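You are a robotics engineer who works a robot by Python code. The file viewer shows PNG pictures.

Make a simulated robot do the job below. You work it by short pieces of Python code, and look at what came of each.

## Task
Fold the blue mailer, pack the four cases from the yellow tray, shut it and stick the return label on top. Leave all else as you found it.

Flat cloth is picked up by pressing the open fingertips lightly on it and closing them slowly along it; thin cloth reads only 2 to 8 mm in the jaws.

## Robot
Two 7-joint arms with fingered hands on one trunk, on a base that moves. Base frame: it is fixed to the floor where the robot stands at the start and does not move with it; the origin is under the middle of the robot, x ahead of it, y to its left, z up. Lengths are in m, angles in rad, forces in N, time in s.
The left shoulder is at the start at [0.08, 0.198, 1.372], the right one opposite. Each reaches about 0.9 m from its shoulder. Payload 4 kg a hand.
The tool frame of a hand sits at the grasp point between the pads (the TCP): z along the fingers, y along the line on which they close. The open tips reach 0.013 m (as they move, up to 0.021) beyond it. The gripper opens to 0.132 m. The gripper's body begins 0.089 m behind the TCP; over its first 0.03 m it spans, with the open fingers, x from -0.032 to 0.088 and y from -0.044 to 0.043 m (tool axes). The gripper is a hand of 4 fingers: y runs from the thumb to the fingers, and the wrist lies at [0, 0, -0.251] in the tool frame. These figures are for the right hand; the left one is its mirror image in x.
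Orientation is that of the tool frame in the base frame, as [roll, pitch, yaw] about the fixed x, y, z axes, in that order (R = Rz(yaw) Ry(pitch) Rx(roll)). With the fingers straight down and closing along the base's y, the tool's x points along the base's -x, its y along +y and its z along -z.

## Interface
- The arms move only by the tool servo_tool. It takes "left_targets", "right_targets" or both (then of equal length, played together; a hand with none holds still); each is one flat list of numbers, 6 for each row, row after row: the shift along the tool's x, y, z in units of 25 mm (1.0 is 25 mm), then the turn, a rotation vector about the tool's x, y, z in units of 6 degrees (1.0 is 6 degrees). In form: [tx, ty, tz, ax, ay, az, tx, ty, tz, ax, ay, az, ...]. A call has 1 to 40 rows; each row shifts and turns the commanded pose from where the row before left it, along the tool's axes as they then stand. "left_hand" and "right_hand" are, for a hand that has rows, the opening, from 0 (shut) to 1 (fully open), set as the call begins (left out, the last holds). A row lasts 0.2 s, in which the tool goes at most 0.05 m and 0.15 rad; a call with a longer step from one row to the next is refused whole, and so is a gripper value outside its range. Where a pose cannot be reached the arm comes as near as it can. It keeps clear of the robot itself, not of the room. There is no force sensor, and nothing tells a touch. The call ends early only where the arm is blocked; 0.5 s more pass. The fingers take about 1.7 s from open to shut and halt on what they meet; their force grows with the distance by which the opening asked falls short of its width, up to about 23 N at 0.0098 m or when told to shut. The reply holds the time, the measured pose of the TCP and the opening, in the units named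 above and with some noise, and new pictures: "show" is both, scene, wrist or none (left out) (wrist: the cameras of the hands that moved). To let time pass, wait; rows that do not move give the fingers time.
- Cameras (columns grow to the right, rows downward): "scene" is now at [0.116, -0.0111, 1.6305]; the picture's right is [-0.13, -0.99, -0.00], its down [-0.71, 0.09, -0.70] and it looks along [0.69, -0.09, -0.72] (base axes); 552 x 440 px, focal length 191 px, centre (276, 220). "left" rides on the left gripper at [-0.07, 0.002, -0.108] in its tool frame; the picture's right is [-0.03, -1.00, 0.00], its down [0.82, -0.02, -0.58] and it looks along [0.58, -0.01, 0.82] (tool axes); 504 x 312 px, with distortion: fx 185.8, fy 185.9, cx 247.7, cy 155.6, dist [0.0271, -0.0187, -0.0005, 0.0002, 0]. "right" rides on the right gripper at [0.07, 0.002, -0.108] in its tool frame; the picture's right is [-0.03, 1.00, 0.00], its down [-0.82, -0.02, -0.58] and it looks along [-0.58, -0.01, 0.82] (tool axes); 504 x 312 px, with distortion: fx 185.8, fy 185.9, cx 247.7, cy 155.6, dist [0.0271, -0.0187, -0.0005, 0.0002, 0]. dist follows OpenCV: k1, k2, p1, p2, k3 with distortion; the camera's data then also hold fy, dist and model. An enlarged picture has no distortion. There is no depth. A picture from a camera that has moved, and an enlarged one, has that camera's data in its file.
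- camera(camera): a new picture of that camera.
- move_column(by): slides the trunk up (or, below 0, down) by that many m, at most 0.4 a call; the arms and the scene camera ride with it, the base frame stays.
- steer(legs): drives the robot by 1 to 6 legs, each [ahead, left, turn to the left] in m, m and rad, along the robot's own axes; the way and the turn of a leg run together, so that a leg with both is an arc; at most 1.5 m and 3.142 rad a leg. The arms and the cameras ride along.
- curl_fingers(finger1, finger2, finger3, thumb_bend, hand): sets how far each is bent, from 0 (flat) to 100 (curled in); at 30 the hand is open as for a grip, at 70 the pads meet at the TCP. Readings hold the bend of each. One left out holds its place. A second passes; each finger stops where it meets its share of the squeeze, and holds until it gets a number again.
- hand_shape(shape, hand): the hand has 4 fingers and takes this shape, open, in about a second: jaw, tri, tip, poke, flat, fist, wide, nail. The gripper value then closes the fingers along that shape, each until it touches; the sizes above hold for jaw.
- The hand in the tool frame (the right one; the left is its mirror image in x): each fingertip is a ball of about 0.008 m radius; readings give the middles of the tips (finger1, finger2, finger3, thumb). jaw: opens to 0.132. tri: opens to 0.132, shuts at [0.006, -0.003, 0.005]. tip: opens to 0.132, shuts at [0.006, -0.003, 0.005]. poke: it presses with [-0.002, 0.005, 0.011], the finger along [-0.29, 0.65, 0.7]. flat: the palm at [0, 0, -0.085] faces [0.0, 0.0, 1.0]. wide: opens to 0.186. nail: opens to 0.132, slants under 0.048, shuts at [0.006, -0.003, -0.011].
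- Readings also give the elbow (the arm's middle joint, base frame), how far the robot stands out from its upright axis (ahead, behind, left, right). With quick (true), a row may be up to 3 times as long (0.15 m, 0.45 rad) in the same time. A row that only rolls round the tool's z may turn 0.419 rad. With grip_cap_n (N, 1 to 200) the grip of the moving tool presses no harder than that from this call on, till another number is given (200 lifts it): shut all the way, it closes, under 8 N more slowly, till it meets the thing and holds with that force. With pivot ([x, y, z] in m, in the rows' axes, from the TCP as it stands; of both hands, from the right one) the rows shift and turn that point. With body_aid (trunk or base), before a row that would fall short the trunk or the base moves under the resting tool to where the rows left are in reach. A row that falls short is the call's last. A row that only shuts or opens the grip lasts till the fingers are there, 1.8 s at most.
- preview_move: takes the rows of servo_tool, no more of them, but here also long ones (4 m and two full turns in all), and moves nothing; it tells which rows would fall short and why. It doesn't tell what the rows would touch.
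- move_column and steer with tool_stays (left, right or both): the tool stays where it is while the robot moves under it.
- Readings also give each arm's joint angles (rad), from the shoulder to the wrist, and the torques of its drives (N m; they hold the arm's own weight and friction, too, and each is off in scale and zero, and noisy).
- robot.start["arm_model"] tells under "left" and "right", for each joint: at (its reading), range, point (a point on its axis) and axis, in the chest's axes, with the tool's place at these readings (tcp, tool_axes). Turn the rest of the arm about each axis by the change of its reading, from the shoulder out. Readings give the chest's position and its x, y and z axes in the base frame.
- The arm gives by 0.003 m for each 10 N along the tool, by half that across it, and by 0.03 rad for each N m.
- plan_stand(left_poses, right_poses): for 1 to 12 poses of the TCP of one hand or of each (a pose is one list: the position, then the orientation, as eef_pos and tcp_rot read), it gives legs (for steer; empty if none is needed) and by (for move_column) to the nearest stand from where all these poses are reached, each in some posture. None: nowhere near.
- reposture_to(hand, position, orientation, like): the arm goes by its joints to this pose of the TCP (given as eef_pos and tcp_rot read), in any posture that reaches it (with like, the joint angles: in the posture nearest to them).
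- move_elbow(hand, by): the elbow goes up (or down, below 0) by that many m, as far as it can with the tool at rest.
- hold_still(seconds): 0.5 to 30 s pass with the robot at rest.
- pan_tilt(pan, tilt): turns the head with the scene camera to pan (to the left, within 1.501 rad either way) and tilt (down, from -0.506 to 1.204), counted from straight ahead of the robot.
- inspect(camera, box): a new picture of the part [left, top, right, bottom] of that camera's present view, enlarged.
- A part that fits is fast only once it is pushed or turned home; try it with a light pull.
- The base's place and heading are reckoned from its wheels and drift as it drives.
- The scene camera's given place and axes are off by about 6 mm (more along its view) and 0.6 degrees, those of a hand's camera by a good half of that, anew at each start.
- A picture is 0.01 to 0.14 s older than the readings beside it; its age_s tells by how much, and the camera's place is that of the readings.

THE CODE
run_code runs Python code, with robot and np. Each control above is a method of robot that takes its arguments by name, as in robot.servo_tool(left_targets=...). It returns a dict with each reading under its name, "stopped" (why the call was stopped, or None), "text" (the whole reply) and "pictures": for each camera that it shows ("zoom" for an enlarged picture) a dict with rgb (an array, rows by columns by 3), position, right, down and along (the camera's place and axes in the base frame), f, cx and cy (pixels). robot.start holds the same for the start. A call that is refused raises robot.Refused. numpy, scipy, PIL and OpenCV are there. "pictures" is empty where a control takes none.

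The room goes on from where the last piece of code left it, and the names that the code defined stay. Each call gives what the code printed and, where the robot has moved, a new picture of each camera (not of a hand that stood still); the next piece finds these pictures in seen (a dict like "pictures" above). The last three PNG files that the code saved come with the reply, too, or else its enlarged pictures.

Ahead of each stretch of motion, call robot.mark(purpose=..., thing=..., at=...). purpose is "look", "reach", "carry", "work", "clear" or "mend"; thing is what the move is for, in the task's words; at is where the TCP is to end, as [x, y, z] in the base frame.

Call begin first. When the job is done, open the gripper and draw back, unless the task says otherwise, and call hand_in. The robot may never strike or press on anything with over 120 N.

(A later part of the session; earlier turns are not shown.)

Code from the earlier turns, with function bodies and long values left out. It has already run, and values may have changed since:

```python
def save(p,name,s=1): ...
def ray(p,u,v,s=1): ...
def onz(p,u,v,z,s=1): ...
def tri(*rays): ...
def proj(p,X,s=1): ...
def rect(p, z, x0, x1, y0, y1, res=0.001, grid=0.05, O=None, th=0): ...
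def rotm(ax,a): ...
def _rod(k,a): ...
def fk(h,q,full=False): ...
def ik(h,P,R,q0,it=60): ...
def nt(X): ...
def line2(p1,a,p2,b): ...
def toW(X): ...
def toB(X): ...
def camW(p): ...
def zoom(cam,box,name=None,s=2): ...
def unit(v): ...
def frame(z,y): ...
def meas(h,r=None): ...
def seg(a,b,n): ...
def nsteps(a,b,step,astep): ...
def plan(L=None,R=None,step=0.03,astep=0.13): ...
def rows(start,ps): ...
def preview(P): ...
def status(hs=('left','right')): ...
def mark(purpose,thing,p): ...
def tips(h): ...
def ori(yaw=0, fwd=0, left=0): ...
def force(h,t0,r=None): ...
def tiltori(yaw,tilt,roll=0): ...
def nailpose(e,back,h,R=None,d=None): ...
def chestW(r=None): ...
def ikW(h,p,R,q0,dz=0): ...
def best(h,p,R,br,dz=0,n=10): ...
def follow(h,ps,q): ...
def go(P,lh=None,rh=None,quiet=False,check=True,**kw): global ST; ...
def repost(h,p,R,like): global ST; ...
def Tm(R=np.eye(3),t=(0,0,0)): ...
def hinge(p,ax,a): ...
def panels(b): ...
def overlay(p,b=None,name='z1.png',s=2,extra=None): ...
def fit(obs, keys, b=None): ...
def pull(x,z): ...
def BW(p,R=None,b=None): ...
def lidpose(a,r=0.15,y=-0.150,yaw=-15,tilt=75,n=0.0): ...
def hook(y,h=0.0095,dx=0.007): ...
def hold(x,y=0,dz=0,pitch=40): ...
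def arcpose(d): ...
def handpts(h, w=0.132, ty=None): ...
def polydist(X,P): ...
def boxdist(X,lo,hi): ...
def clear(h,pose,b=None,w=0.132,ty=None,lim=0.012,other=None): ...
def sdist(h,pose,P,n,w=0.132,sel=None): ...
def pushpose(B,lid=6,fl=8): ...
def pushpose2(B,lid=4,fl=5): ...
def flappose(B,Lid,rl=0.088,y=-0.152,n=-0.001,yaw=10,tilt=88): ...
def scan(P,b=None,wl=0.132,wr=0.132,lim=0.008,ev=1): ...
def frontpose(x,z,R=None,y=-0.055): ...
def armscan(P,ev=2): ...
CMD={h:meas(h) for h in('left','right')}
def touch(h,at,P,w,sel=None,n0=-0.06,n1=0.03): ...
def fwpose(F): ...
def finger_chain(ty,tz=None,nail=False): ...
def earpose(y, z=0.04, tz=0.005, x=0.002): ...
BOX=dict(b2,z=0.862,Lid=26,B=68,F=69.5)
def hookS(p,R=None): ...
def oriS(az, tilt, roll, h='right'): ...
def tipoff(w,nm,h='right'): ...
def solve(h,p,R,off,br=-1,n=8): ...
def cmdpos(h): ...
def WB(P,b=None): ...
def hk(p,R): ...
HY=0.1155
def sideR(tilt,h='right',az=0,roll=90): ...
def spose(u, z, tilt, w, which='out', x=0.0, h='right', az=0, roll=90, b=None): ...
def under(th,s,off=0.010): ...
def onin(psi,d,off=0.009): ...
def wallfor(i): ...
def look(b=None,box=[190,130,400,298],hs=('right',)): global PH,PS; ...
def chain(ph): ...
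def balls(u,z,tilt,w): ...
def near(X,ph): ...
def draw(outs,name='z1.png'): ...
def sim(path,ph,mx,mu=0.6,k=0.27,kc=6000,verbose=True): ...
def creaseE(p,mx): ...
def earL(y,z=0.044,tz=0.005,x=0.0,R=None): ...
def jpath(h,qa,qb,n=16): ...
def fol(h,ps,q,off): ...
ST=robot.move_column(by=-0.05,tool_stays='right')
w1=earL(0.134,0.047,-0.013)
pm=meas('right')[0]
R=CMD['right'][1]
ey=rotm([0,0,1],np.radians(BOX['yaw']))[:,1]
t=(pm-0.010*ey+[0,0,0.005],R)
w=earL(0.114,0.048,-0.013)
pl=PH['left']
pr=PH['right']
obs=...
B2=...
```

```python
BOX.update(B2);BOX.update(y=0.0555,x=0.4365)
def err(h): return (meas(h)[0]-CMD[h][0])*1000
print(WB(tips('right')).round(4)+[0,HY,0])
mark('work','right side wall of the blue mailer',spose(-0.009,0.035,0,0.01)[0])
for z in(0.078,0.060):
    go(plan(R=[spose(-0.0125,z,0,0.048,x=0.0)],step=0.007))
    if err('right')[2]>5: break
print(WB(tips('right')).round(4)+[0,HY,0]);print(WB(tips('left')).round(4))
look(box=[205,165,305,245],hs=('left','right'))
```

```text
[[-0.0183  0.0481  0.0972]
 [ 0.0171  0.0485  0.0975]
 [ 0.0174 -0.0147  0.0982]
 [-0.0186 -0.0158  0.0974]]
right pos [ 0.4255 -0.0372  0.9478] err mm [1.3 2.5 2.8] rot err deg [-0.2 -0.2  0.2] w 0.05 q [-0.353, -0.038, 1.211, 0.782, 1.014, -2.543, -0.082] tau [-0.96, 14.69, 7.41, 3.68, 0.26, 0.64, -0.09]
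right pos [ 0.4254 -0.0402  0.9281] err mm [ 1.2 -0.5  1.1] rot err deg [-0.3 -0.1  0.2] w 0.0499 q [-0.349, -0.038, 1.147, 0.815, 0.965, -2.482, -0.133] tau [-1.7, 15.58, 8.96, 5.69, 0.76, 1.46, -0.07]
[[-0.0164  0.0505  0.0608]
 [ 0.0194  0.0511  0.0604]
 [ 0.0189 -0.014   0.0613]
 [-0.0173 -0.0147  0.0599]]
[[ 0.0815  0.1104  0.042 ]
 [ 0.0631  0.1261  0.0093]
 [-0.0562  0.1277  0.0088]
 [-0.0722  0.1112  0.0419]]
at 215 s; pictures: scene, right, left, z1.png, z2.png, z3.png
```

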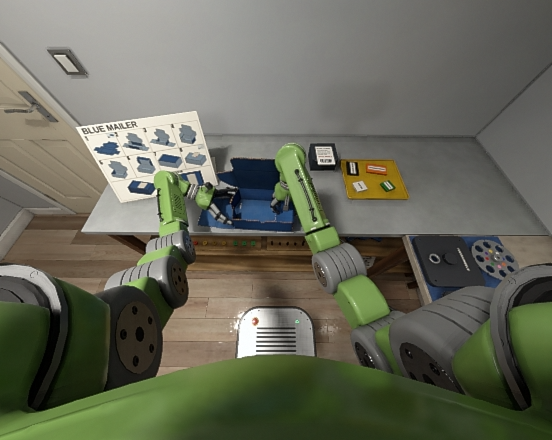

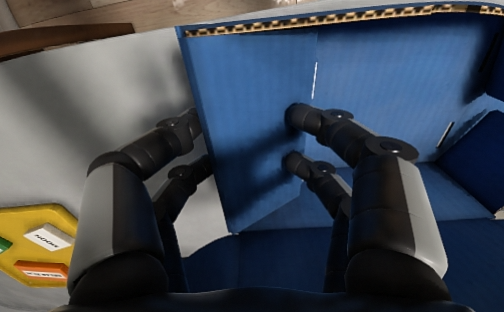

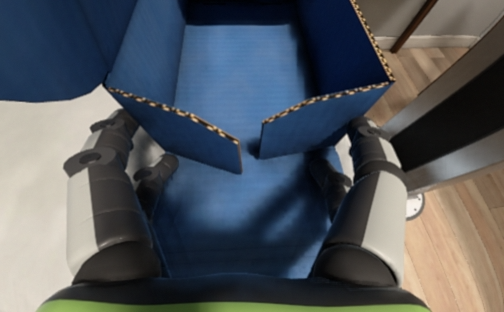

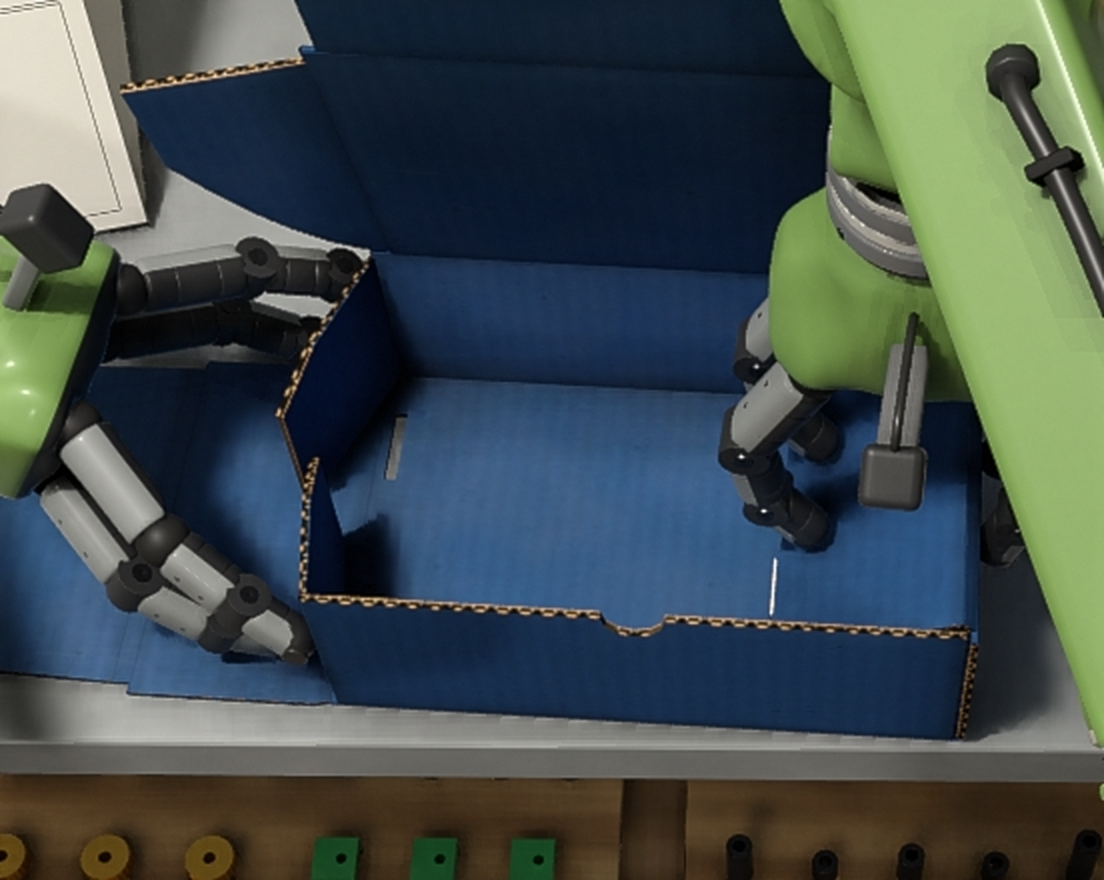

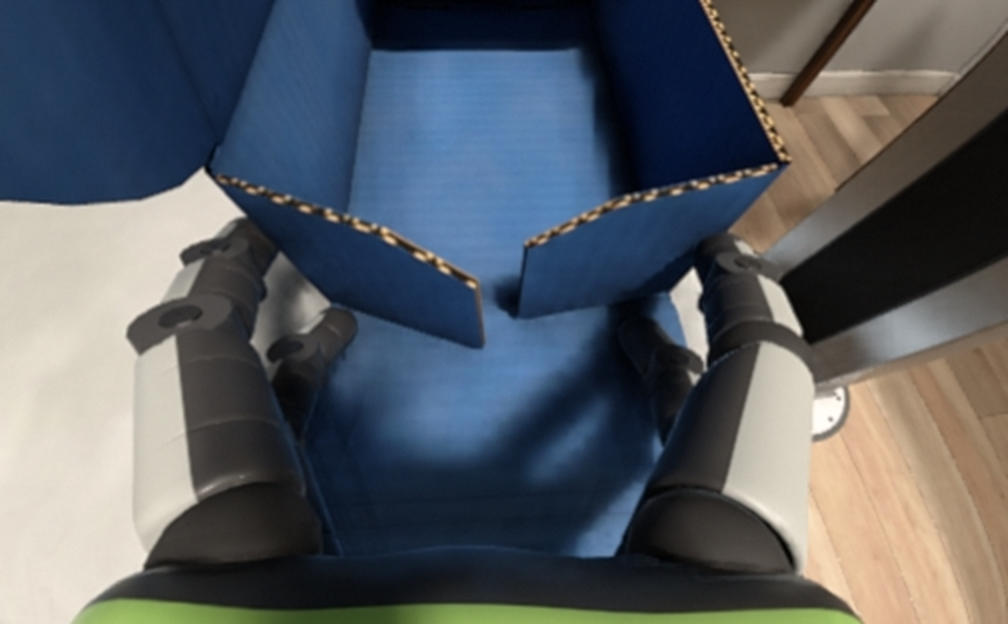

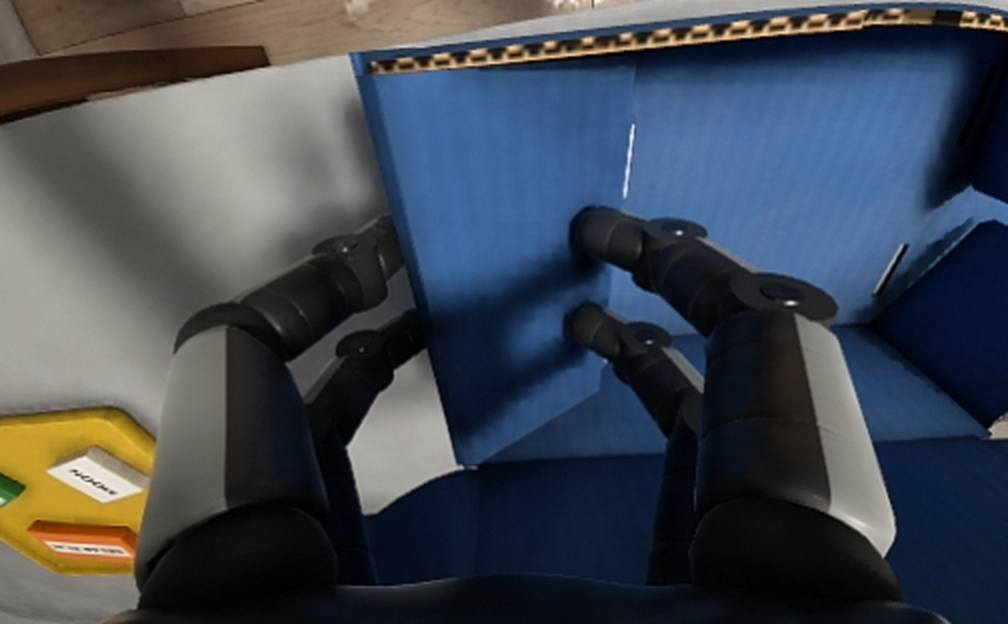

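```python
pl=PH['left'];pr=PH['right']
obs=[(PS,'oL',1,128,692),(PS,'oL',2,209,363),(PS,'slotL1',2,393,416),(PS,'slotL1',0,398,479),(PS,'oR',0,964,739),(PS,'F',2,301,596),(PS,'F',1,970,633),(PS,'B',2,369,252),(PS,'Lid',2,301,47),(PS,'fL',5,121,89),(PS,'oR',1,978,645),(PS,'eBL',3,279,412),(PS,'eFL',3,317,459)]
B2=fit(obs,['x','y','yaw','F','B','Lid','oR','eBL','eFL'],dict(BOX,sR=62,iR=60))
overlay(PS,B2,'z1.png');overlay(pr,B2,'z3.png')
r=robot.camera(camera='left');print([k for k in r]);
print(ST['left_fingertips'],ST['left_bend'],ST['left_grip_width'])
print(WB(tips('left'),B2).round(4));print(WB(tips('right'),B2).round(4)+[0,HY,0])
```

```text
{'x': 0.4375, 'y': 0.0485, 'yaw': -3.8111, 'F': 91.7069, 'B': 87.0213, 'Lid': 16.7322, 'oR': 88.1894, 'eBL': 67.2703, 'eFL': 81.2527} res mm [ 1.7  0.4  1.1  0.5  1.   0.5 -0.6  0.6 -3.2 -0.5  0.6  0.3 -2.5 -0.4  1.1 -0.   0.   0.5  0.5 -0.5  0.1 -1.7 -0.1  0.3  0.1  1.3]
['stopped', 'text', 'taken', 'pictures']
[[-0.0179, 0.0769, 0.0034], [0.0182, 0.0584, 0.0062], [0.019, -0.0609, 0.0059], [-0.018, -0.0768, 0.0038]] [27.0, 39.0, 38.0, 31.0] 0.1234
[[ 0.0867  0.112   0.042 ]
 [ 0.0694  0.1288  0.0093]
 [-0.0496  0.1378  0.0088]
 [-0.0666  0.1223  0.0419]]
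[[-0.0218  0.0585  0.0608]
 [ 0.0139  0.0569  0.0604]
 [ 0.0095 -0.008   0.0613]
 [-0.0267 -0.0065  0.0599]]
at 215 s; pictures: z1.png, z3.png
```

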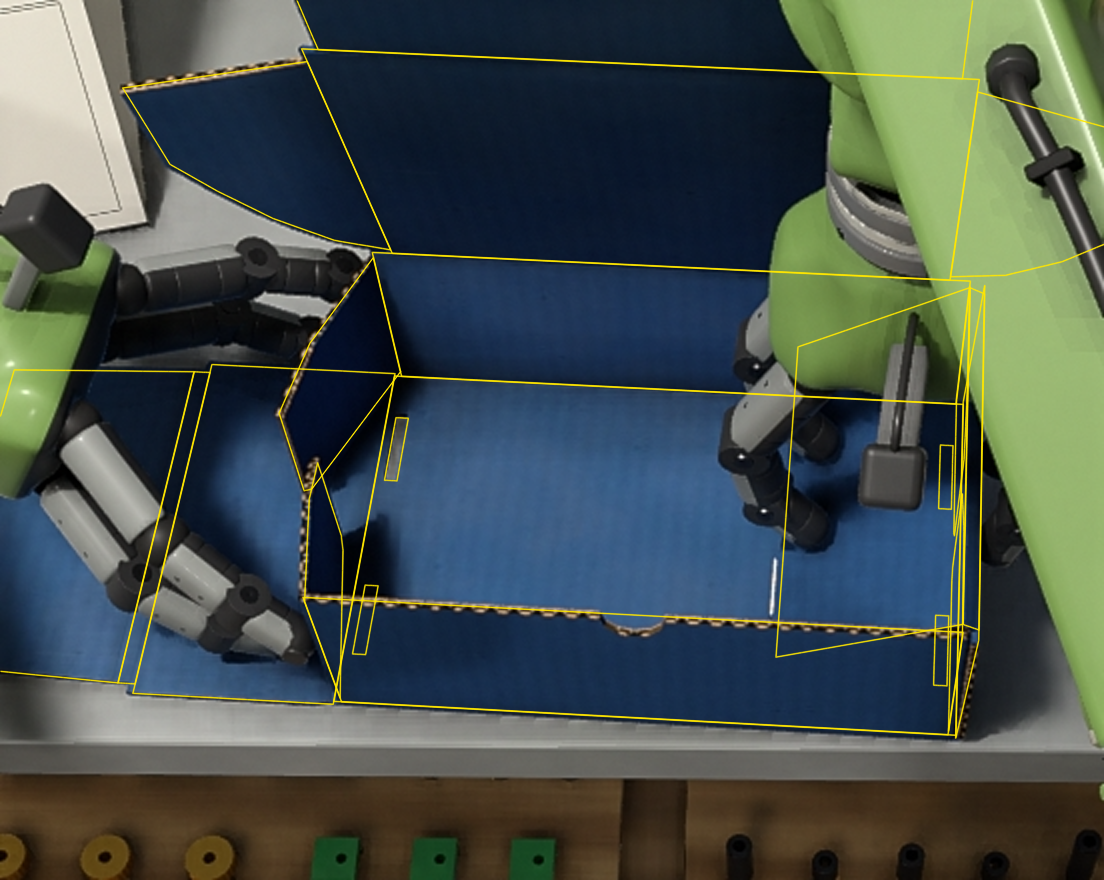

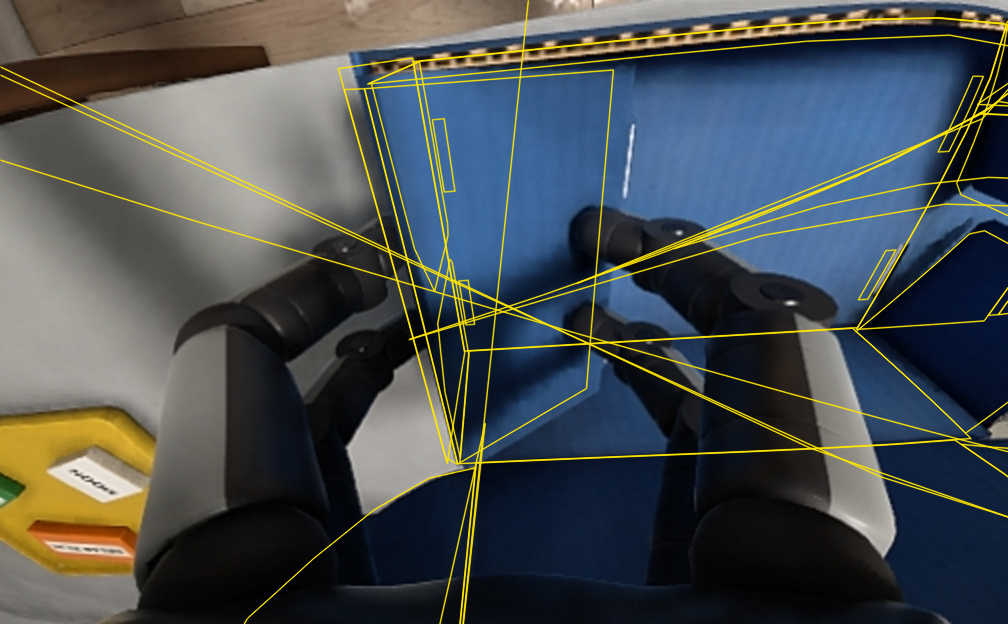

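```python
z1=zoom('scene',[205,165,305,245]);overlay(z1,B2,'z1.png')
r=robot.camera(camera='left');print(r['text'][:300],r['taken']);save(camW(r['pictures']['left']),'z2.png',2)
z2=zoom('scene',[205,165,305,245]);overlay(z2,B2,'z3.png')
```

```text
taken
at 215 s; pictures: z1.png, z2.png, z3.png
```

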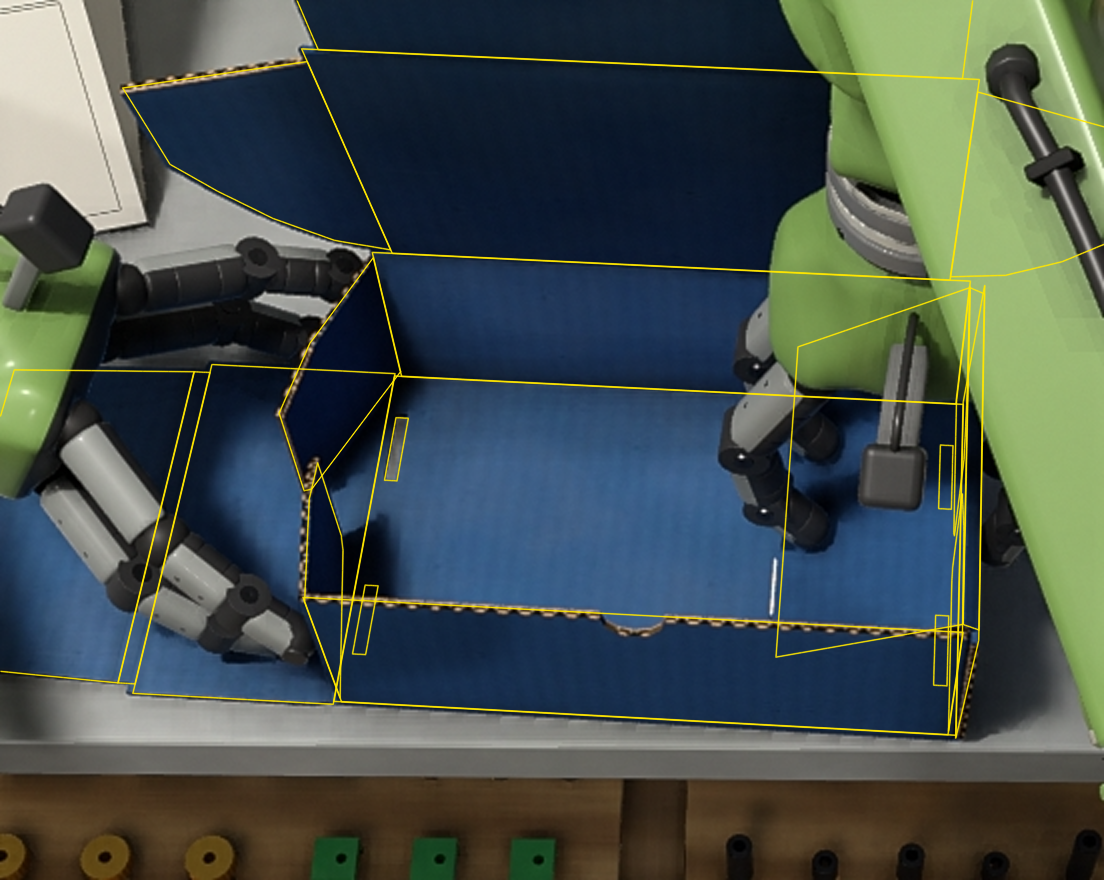

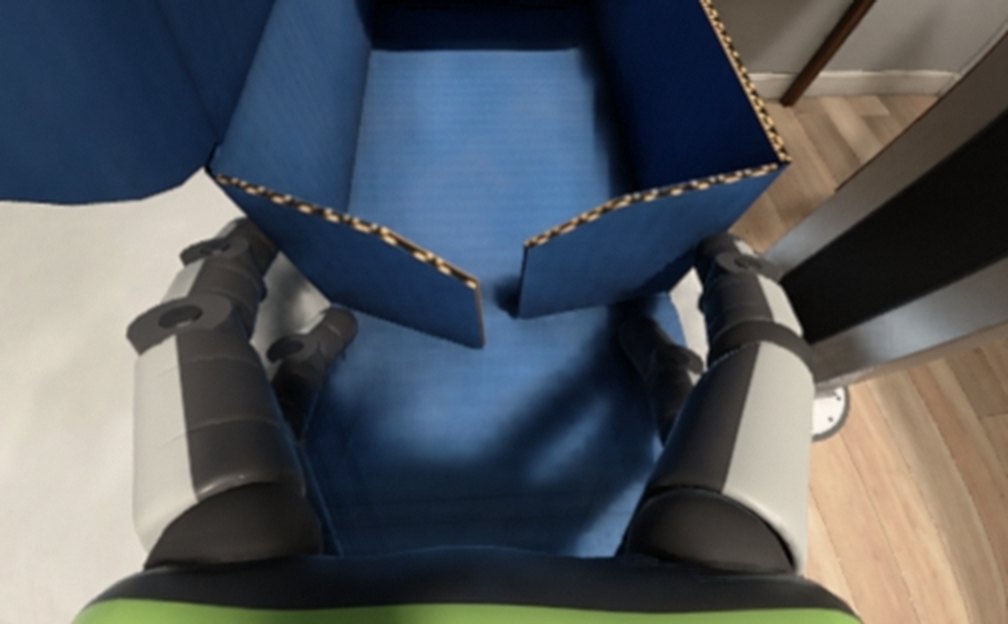

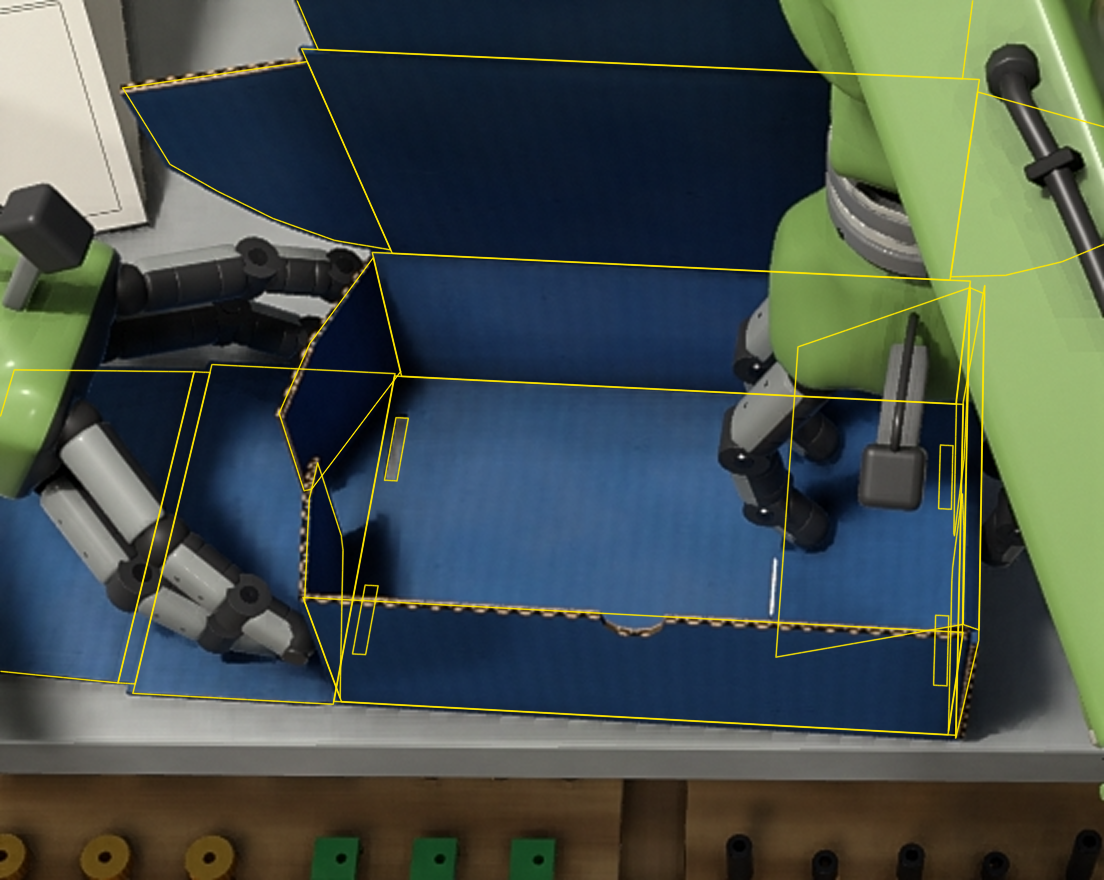

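```python
ST=robot.hold_still(seconds=0.5)
print(ST['left_fingertips'],ST['left_bend'],ST['left_grip_width']);status()
look(B2,box=[205,165,305,245],hs=('left','right'))
```

```text
[[-0.0179, 0.0769, 0.0034], [0.0182, 0.0584, 0.0062], [0.019, -0.0609, 0.0059], [-0.0182, -0.0782, 0.0035]] [27.0, 39.0, 38.0, 31.0] 0.1234
left pos [0.4569 0.1767 0.8902] err mm [3.6 0.4 2.3] rot err deg [-0.1 -0.  -0.1] w 0.1234 q [0.379, 0.611, -0.007, 0.929, 2.056, -2.621, 0.775] tau [-1.98, 14.25, 8.78, 5.0, 0.54, 0.38, 0.16]
right pos [ 0.4258 -0.0393  0.9283] err mm [1.6 0.5 1.3] rot err deg [-0.3 -0.2  0.4] w 0.0487 q [-0.349, -0.04, 1.147, 0.817, 0.965, -2.484, -0.134] tau [-2.99, 15.66, 9.07, 5.68, 1.0, 1.62, -0.02]
at 215 s; pictures: scene, z1.png, z2.png, z3.png
```

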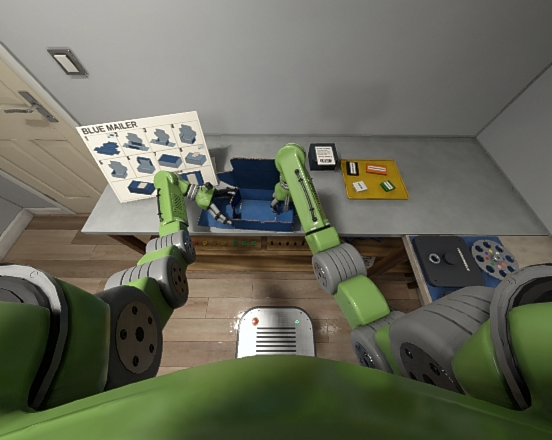

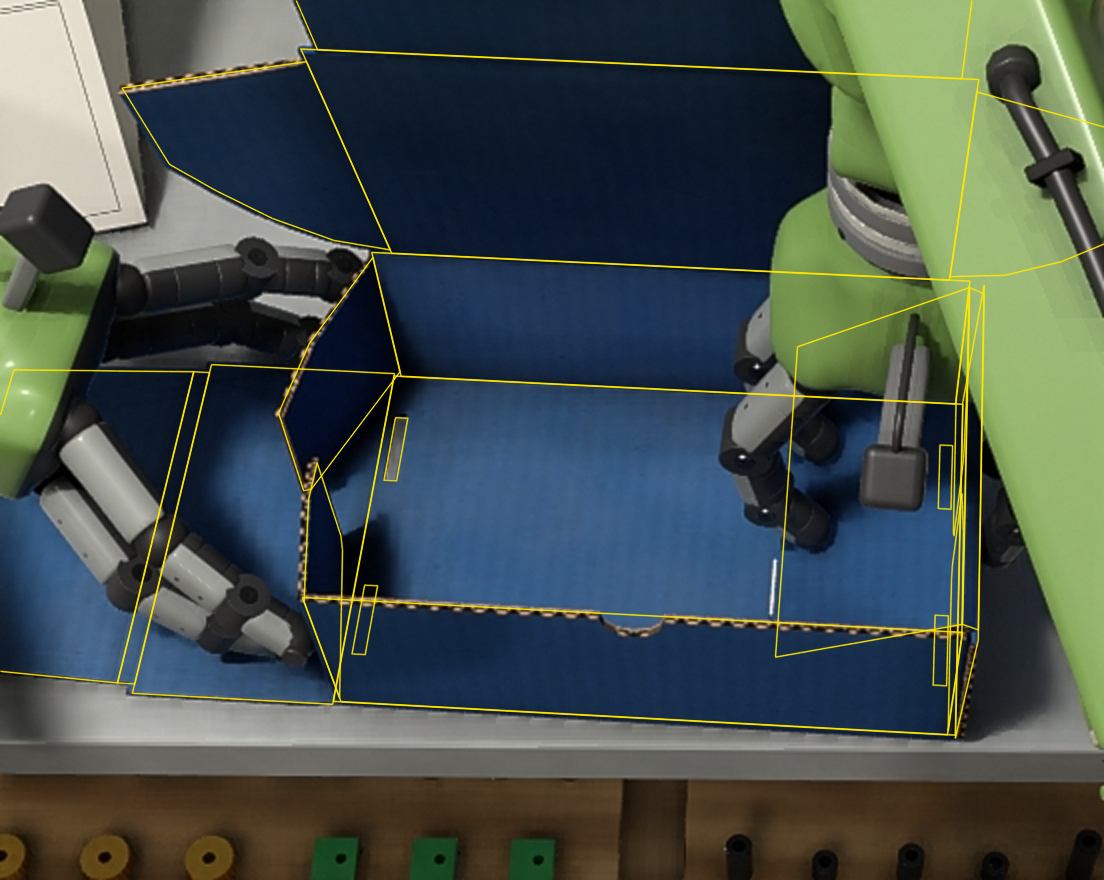

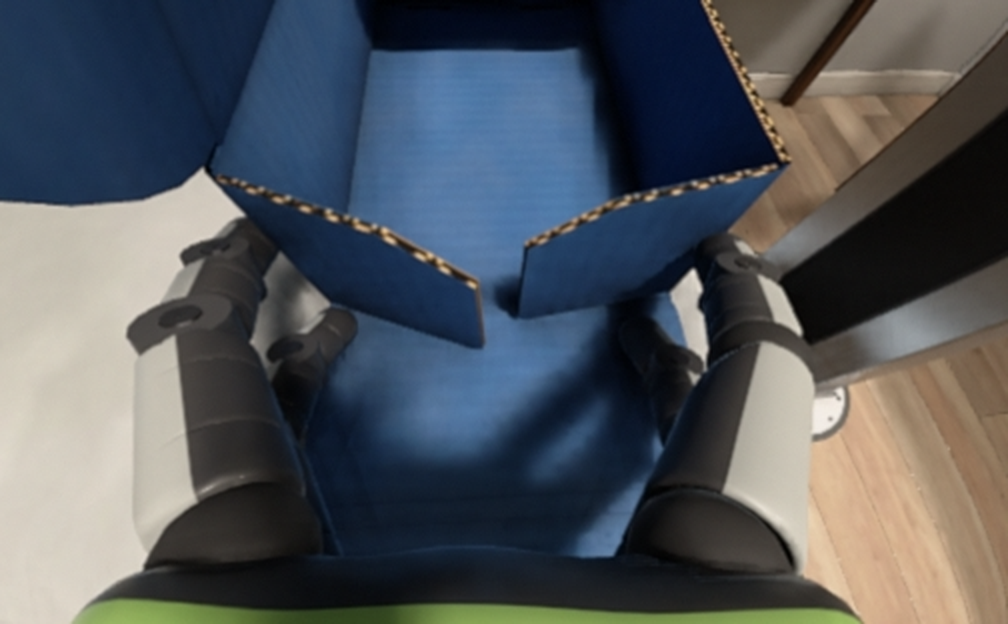

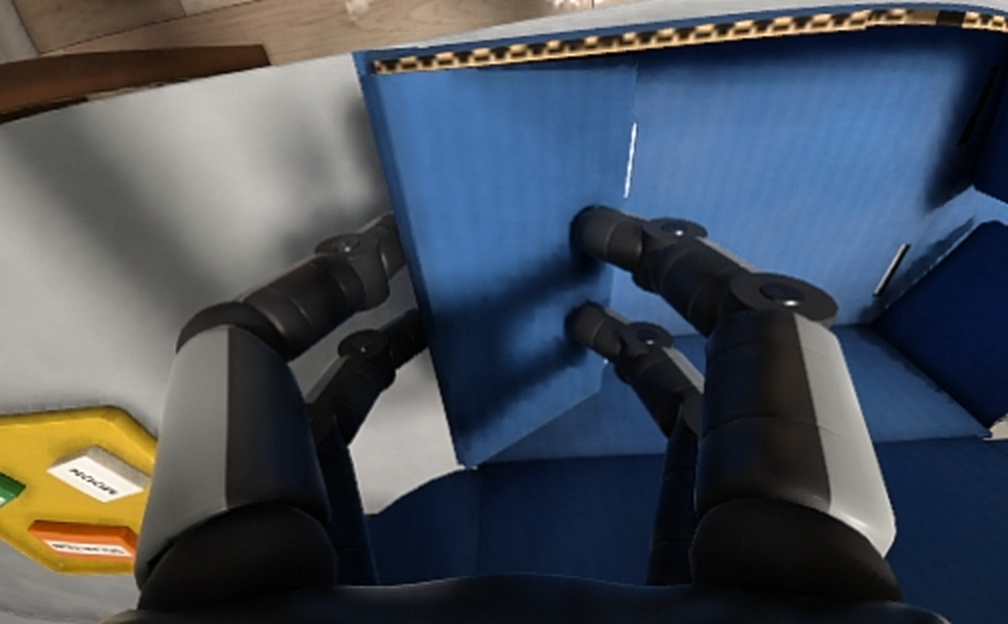

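```python
BOX.update(B2);BOX.update(y=0.051)
w=spose(-0.0095,0.046,0,0.028,x=-0.003)
go({'right':seg(CMD['right'],w,3)},rh=0.028/0.186);print(ST['right_fingertips'])
w=spose(0.003,0.036,0,0.0085,'mid',x=-0.002)
go({'right':seg(CMD['right'],w,3)+[w]*2},rh=0.0)
print(ST['right_fingertips'],ST['right_grip_width']);print(WB(tips('right')).round(4)+[0,HY,0])
ST=robot.hold_still(seconds=0.5);print(ST['right_fingertips'],ST['right_grip_width'],[l for l in ST['text'].split('\n') if 'click' in l.lower()])
look(box=[205,165,305,245],hs=('left','right'))
```

```text
right pos [ 0.4282 -0.0506  0.9173] err mm [0.5 1.  4.3] rot err deg [-0.2 -0.  -0.2] w 0.0243 q [-0.321, -0.038, 1.105, 0.845, 0.949, -2.461, -0.232] tau [-4.03, 13.71, 6.86, 3.79, 1.37, 2.35, -0.07]
[[0.018, 0.0085, -0.0001], [-0.0171, 0.0082, 0.0004], [-0.0178, -0.0149, 0.0021], [0.0191, -0.0151, 0.0025]]
right pos [ 0.4282 -0.0565  0.9087] err mm [0.3 4.7 5.7] rot err deg [ 0.1 -0.2 -0.1] w 0.0239 q [-0.305, -0.045, 1.08, 0.866, 0.934, -2.429, -0.269] tau [1.26, 8.96, 5.24, 2.41, -0.44, -0.53, -0.08]
[[0.0178, 0.0102, 0.0006], [-0.0184, 0.0108, 0.0016], [-0.0181, -0.0105, 0.0002], [0.0189, -0.0117, 0.0014]] 0.0239
[[-0.0198  0.0179  0.0461]
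 [ 0.0164  0.0184  0.0452]
 [ 0.016  -0.0029  0.0465]
 [-0.021  -0.004   0.0452]]
[[0.0174, 0.0088, 0.0009], [-0.0184, 0.0108, 0.0016], [-0.0181, -0.0105, 0.0002], [0.0189, -0.0117, 0.0014]] 0.0238 []
at 218 s; pictures: scene, right, z1.png, z2.png, z3.png
```

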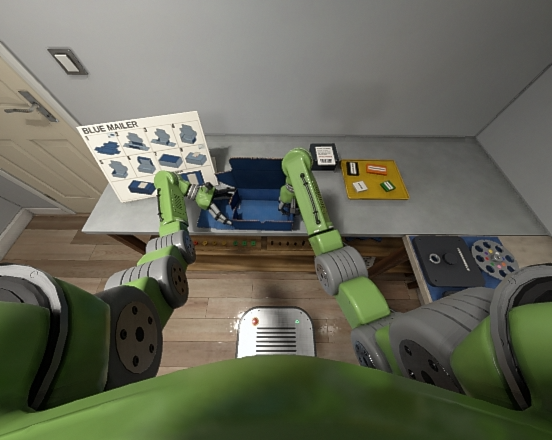

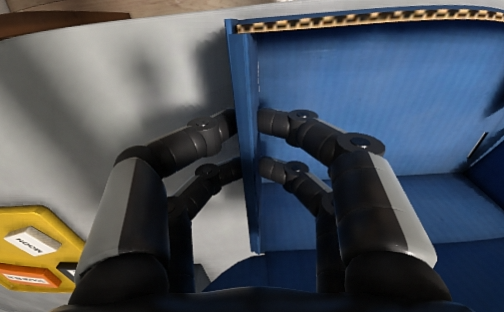

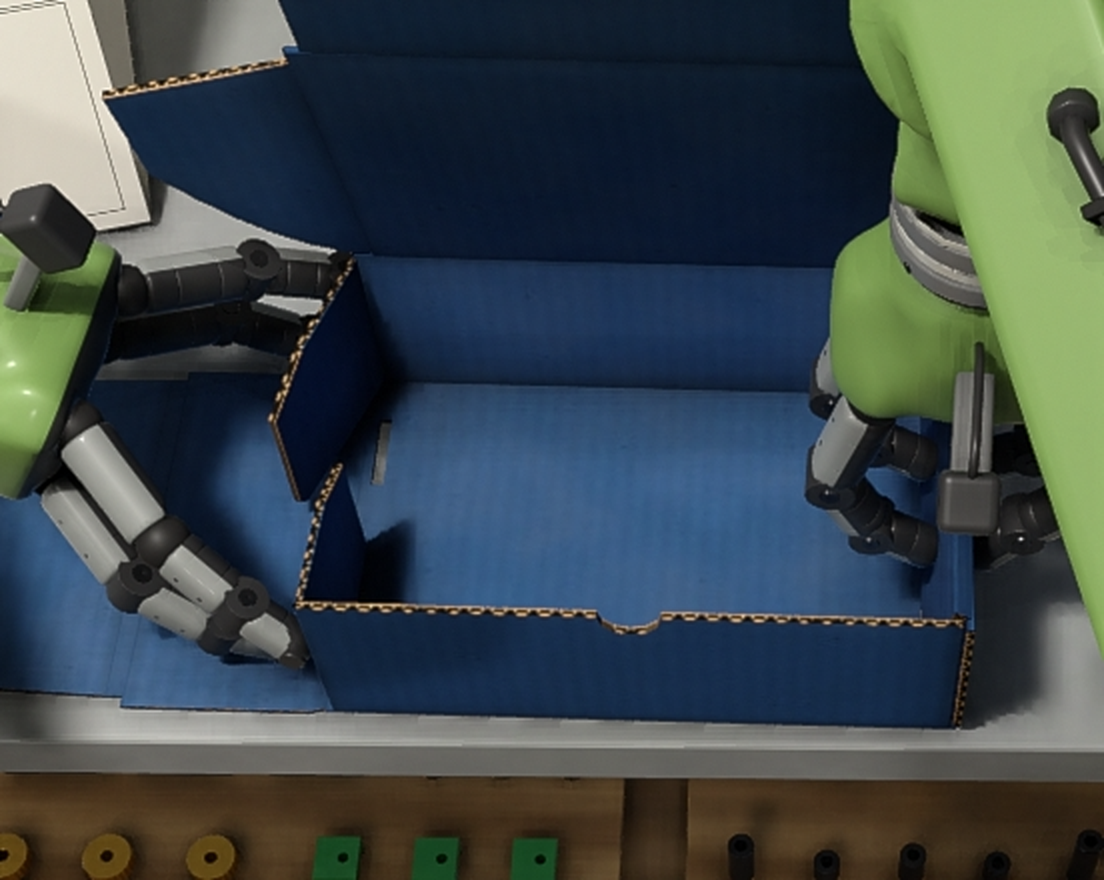

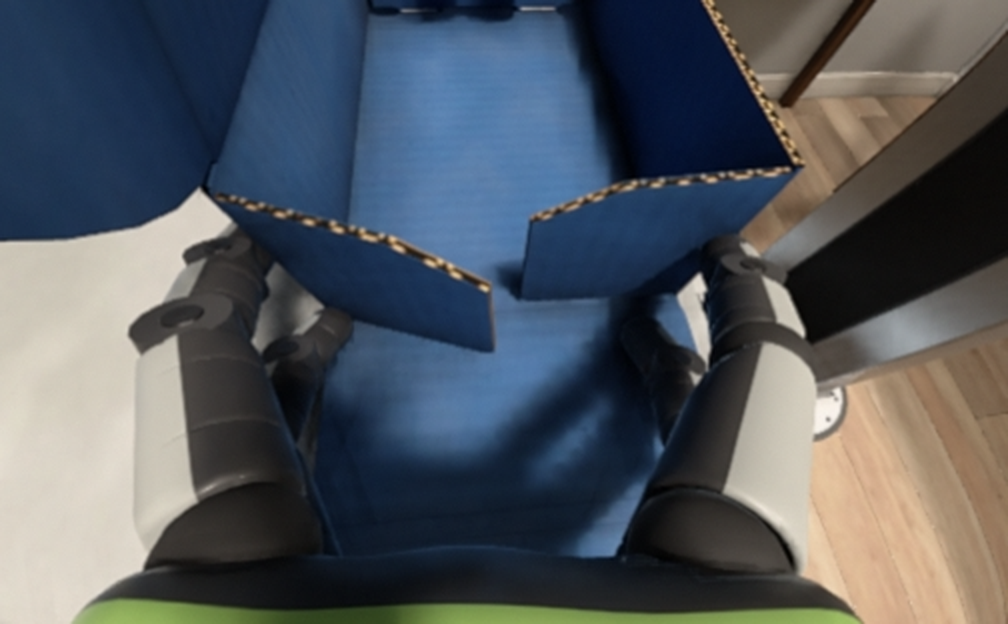

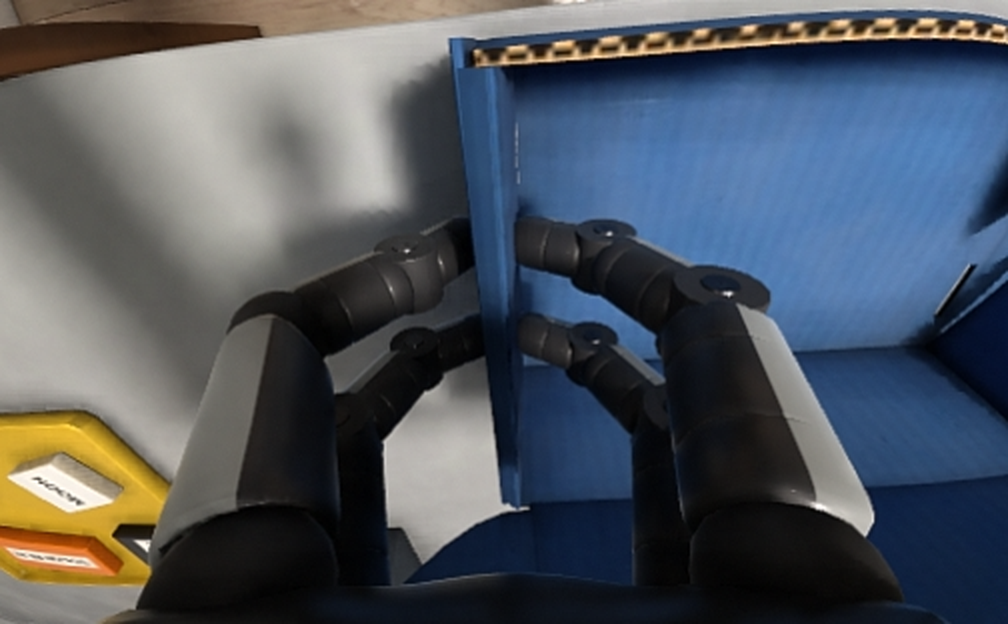

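```python
zl=zoom('left',[175,0,300,40],'z1.png',2)
zr=zoom('right',[215,10,295,110],'z2.png',2)
zs=zoom('scene',[275,195,305,235],'z3.png',2)
print(ST['text'])
```

```text
time: 218.2
left_eef_pos: [0.7154, 0.1019, 0.8904]
left_tcp_rot: [-3.138, 1.05, 1.599]
left_grip_width: 0.1241
left_shape: wide
left_bend: [28.0, 38.0, 37.0, 31.0]
left_fingertips: [[-0.018, 0.076, 0.0036], [0.0183, 0.0605, 0.0061], [0.0176, -0.0621, 0.0048], [-0.0176, -0.0785, 0.0033]]
left_joint angles: [0.377, 0.613, -0.007, 0.927, 2.054, -2.62, 0.777]
left_joint torques: [-2.24, 14.6, 9.05, 5.25, 0.77, 0.47, 0.04]
left_elbow: [0.4476, 0.1643, 1.0622]
right_eef_pos: [0.7262, -0.1337, 0.9087]
right_tcp_rot: [3.139, 0.004, -3.055]
right_grip_width: 0.0238
right_shape: wide
right_bend: [71.0, 70.0, 71.0, 64.0]
right_fingertips: [[0.0174, 0.0088, 0.0009], [-0.0184, 0.0108, 0.0016], [-0.0181, -0.0105, 0.0002], [0.0189, -0.0117, 0.0014]]
right_joint angles: [-0.305, -0.045, 1.08, 0.866, 0.934, -2.429, -0.269]
right_joint torques: [0.98, 8.59, 5.25, 2.42, -0.46, -0.52, -0.14]
right_elbow: [0.4549, -0.2671, 1.0974]
trunk travel left (down, up): [-0.73, 0.11]
robot x, y, heading: [0.2076, -0.1546, 0.149]
stands out: [0.632, 0.275, 0.451, 0.28]
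chest position: [0.2077, -0.151, 1.3191]
chest axes: [[0.9884, 0.1517, -0.0011], [-0.1517, 0.9884, -0.002], [0.0007, 0.0021, 1.0]]
head pan, tilt: [-0.002, 1.051]
at 218 s; pictures: z1.png, z2.png, z3.png
```

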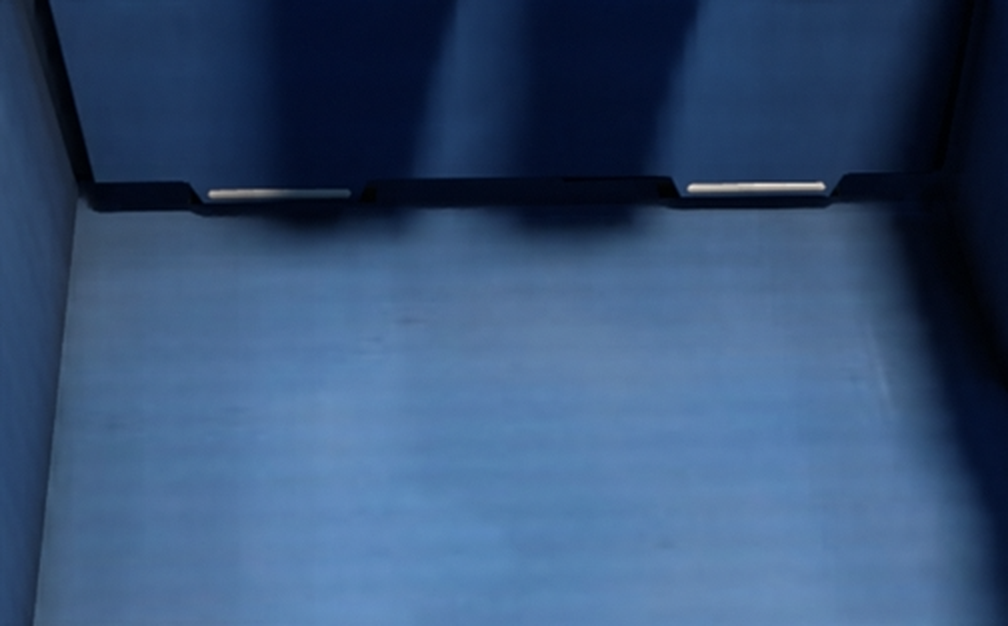

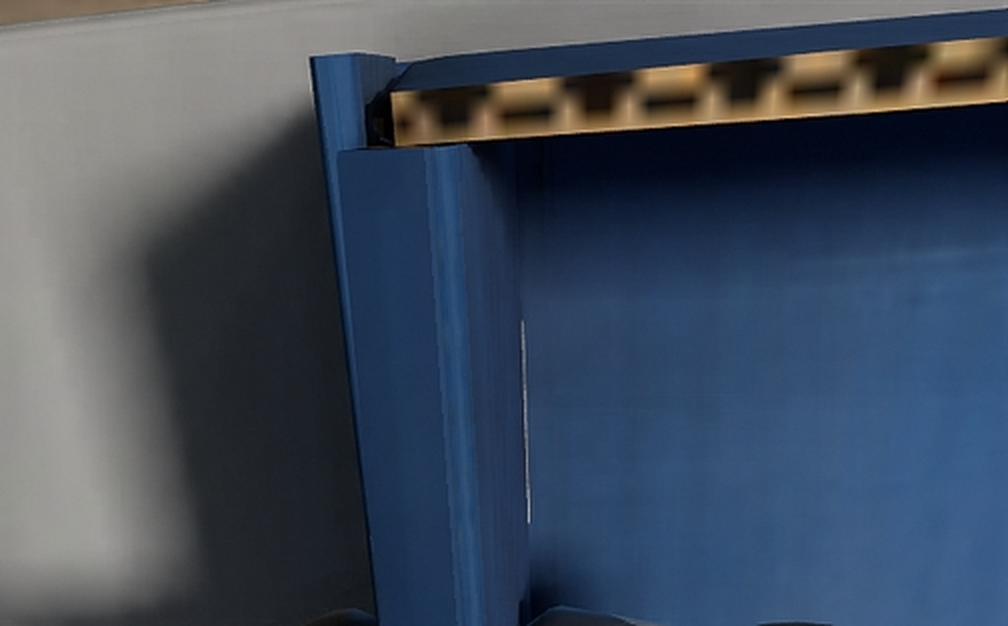

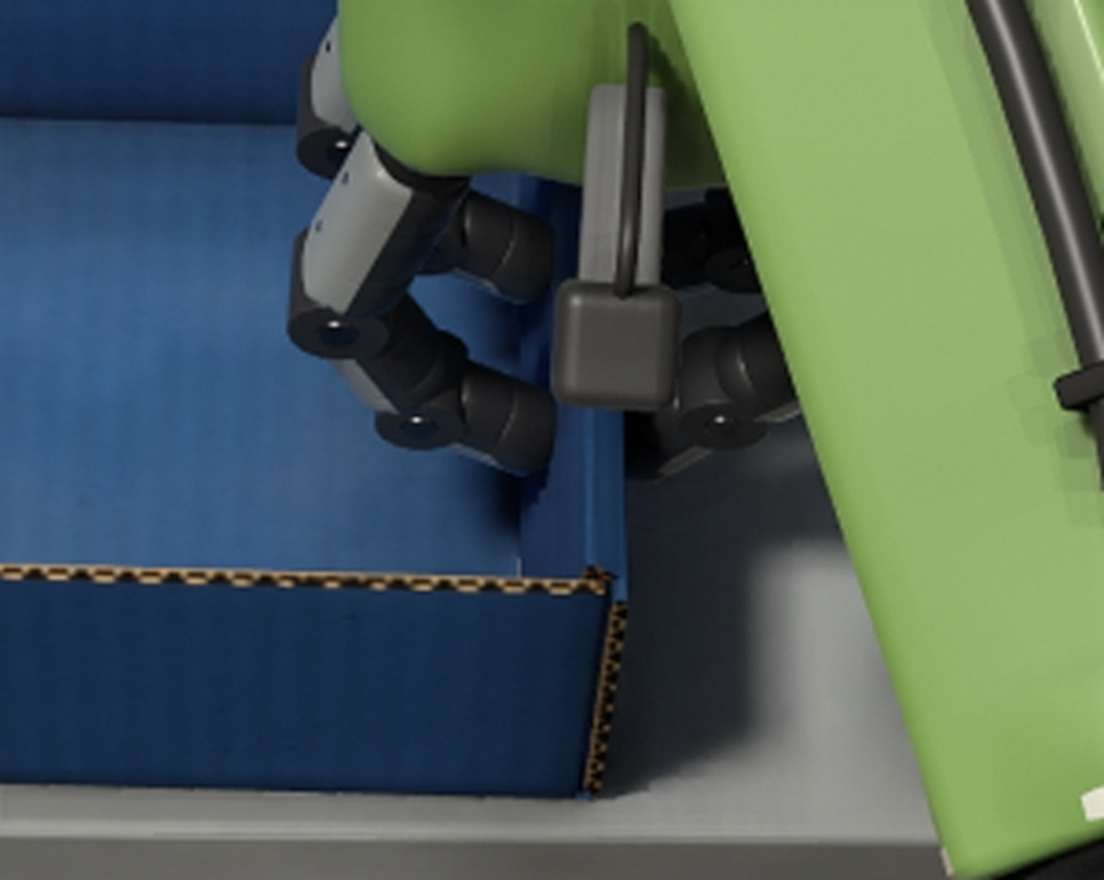

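```python
obs=[(PS,'oL',1,121,706),(PS,'oL',2,189,373),(PS,'slotL1',2,378,421),(PS,'slotL1',0,385,485),(PS,'oR',0,959,728),(PS,'F',2,296,605),(PS,'F',1,965,622),(PS,'B',2,353,255),(PS,'Lid',2,284,47),(PS,'fL',5,103,95),(PS,'oR',1,974,631),(PS,'eBL',3,271,420),(PS,'eFL',3,340,465)]
B2=fit(obs,['x','y','yaw','F','B','Lid','oR','eBL','eFL'],dict(BOX,sR=50,iR=130))
print(WB(tips('right'),B2).round(4)+[0,HY,0]);print(WB(tips('left'),B2).round(4))
BOX.update(B2);BOX['y']+=0.002
pm,Rm=meas('right');piv=pm+Rm@np.array([0.018,0,0.001])
def pitched(piv,deg,dz=0,h='right',dx=0):
    R=BW([0,0,0],rotm([0,1,0],-np.radians(deg))@sideR(0,h))[1];m=1 if h=='right' else -1
    return (piv+[dx,0,dz]-R@np.array([m*0.018,0,0.001]),R)
A=[pitched(piv,d) for d in(14,28,40)]
P=plan(R=A,step=0.02,astep=0.12);preview(P);armscan(P,2);scan(P,wl=0.14,wr=0.008,lim=0.012)
w=A[-1];print(WB(np.array(ST['right_fingertips'])@w[1].T+w[0]).round(4)+[0,HY,0],WB(np.array([[-0.032,0,-0.089],[-0.025,0,-0.085],[-0.053,0,-0.105]])@w[1].T+w[0]).round(4))
```

```text
{'x': 0.4381, 'y': 0.0538, 'yaw': -1.8429, 'F': 91.252, 'B': 86.2742, 'Lid': 17.0169, 'oR': 88.2495, 'eBL': 69.3257, 'eFL': 91.6576} res mm [ 1.8 -0.   1.7  0.7  0.9  0.7 -0.6  0.3 -2.8 -0.7  0.3  0.2 -2.3 -0.2  0.3  0.2  0.1  0.5  0.3 -0.6  0.  -1.3 -0.   0.  -0.1  1.3]
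[[-0.0234  0.0142  0.0458]
 [ 0.0125  0.0149  0.0452]
 [ 0.0114 -0.0064  0.0465]
 [-0.0256 -0.0062  0.0452]]
[[ 0.0868  0.1048  0.0421]
 [ 0.0729  0.1222  0.0094]
 [-0.0491  0.1351  0.0109]
 [-0.0669  0.1206  0.0422]]
8 rows: every row is in reach
right fingertips at the last pose, as now bent (base frame): [[0.707, -0.126, 0.908], [0.734, -0.121, 0.931], [0.736, -0.142, 0.932], [0.709, -0.147, 0.907]]
r 0 [ 0.428 -0.059  0.906] [-0.31 -0.12  1.06  0.99  0.85 -2.36 -0.34] j3 [-0.03 -0.2   1.15] j4 [ 0.12 -0.15  1.08] 
r 2 [ 0.427 -0.056  0.913] [-0.35 -0.23  1.02  1.21  0.69 -2.21 -0.44] j3 [-0.04 -0.2   1.16] j4 [ 0.09 -0.15  1.06] 
r 4 [ 0.426 -0.056  0.916] [-0.39 -0.34  0.96  1.4   0.51 -2.02 -0.52] j3 [-0.06 -0.21  1.16] j4 [ 0.06 -0.16  1.05] 
r 6 [ 0.425 -0.056  0.918] [-0.44 -0.44  0.87  1.58  0.29 -1.78 -0.59] j3 [-0.07 -0.22  1.17] j4 [ 0.02 -0.18  1.03] 
r 7 [ 0.423 -0.056  0.92 ] [-0.48 -0.49  0.81  1.65  0.16 -1.63 -0.61] j3 [-0.08 -0.23  1.17] j4 [ 0.   -0.19  1.02] 
0 {'right': {'Tk': ('wrist', 11), 'eFR': ('f1tip', 1), 'eBR': ('f2tip', 0), 'oR': ('thtip', 1), 'iR': ('f2tip', -1)}}
1 {'right': {'eFR': ('f1tip', 2), 'eBR': ('f2tip', 2), 'oR': ('thtip', 0), 'iR': ('f2tip', 1)}}
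2 {'right': {'eFR': ('thtip', 2), 'eBR': ('f3tip', 2), 'oR': ('f3tip', -2), 'sR': ('f32', 12), 'iR': ('f1tip', 3)}}
3 {'right': {'eFR': ('thtip', 2), 'eBR': ('f3tip', 2), 'oR': ('f3tip', -2), 'sR': ('f32', 10), 'iR': ('f1tip', 3)}}
4 {'right': {'eFR': ('thtip', 2), 'eBR': ('f3tip', 2), 'oR': ('f3tip', -2), 'sR': ('f32', 8), 'iR': ('f1tip', 3)}}
5 {'right': {'eFR': ('thtip', 2), 'eBR': ('f3tip', 2), 'oR': ('f3tip', -2), 'sR': ('f32', 7), 'iR': ('f3tip', 3)}}
6 {'right': {'F': ('f10', 11), 'eFR': ('thtip', 2), 'eBR': ('f3tip', 3), 'oR': ('f3tip', -2), 'sR': ('f32', 4), 'iR': ('f3tip', 3)}}
7 {'right': {'F': ('f10', 6), 'eFR': ('thtip', 2), 'eBR': ('f3tip', 4), 'oR': ('f3tip', -2), 'sR': ('f3tip', 2), 'iR': ('f3tip', 3)}}
[[-0.0238  0.0123  0.0461]
 [ 0.004   0.0143  0.0686]
 [ 0.0029 -0.007   0.0694]
 [-0.0247 -0.0082  0.0447]] [[-0.0438 -0.112   0.1467]
 [-0.0466 -0.112   0.1391]
 [-0.038  -0.112   0.1725]]
at 218 s; pictures: scene
```

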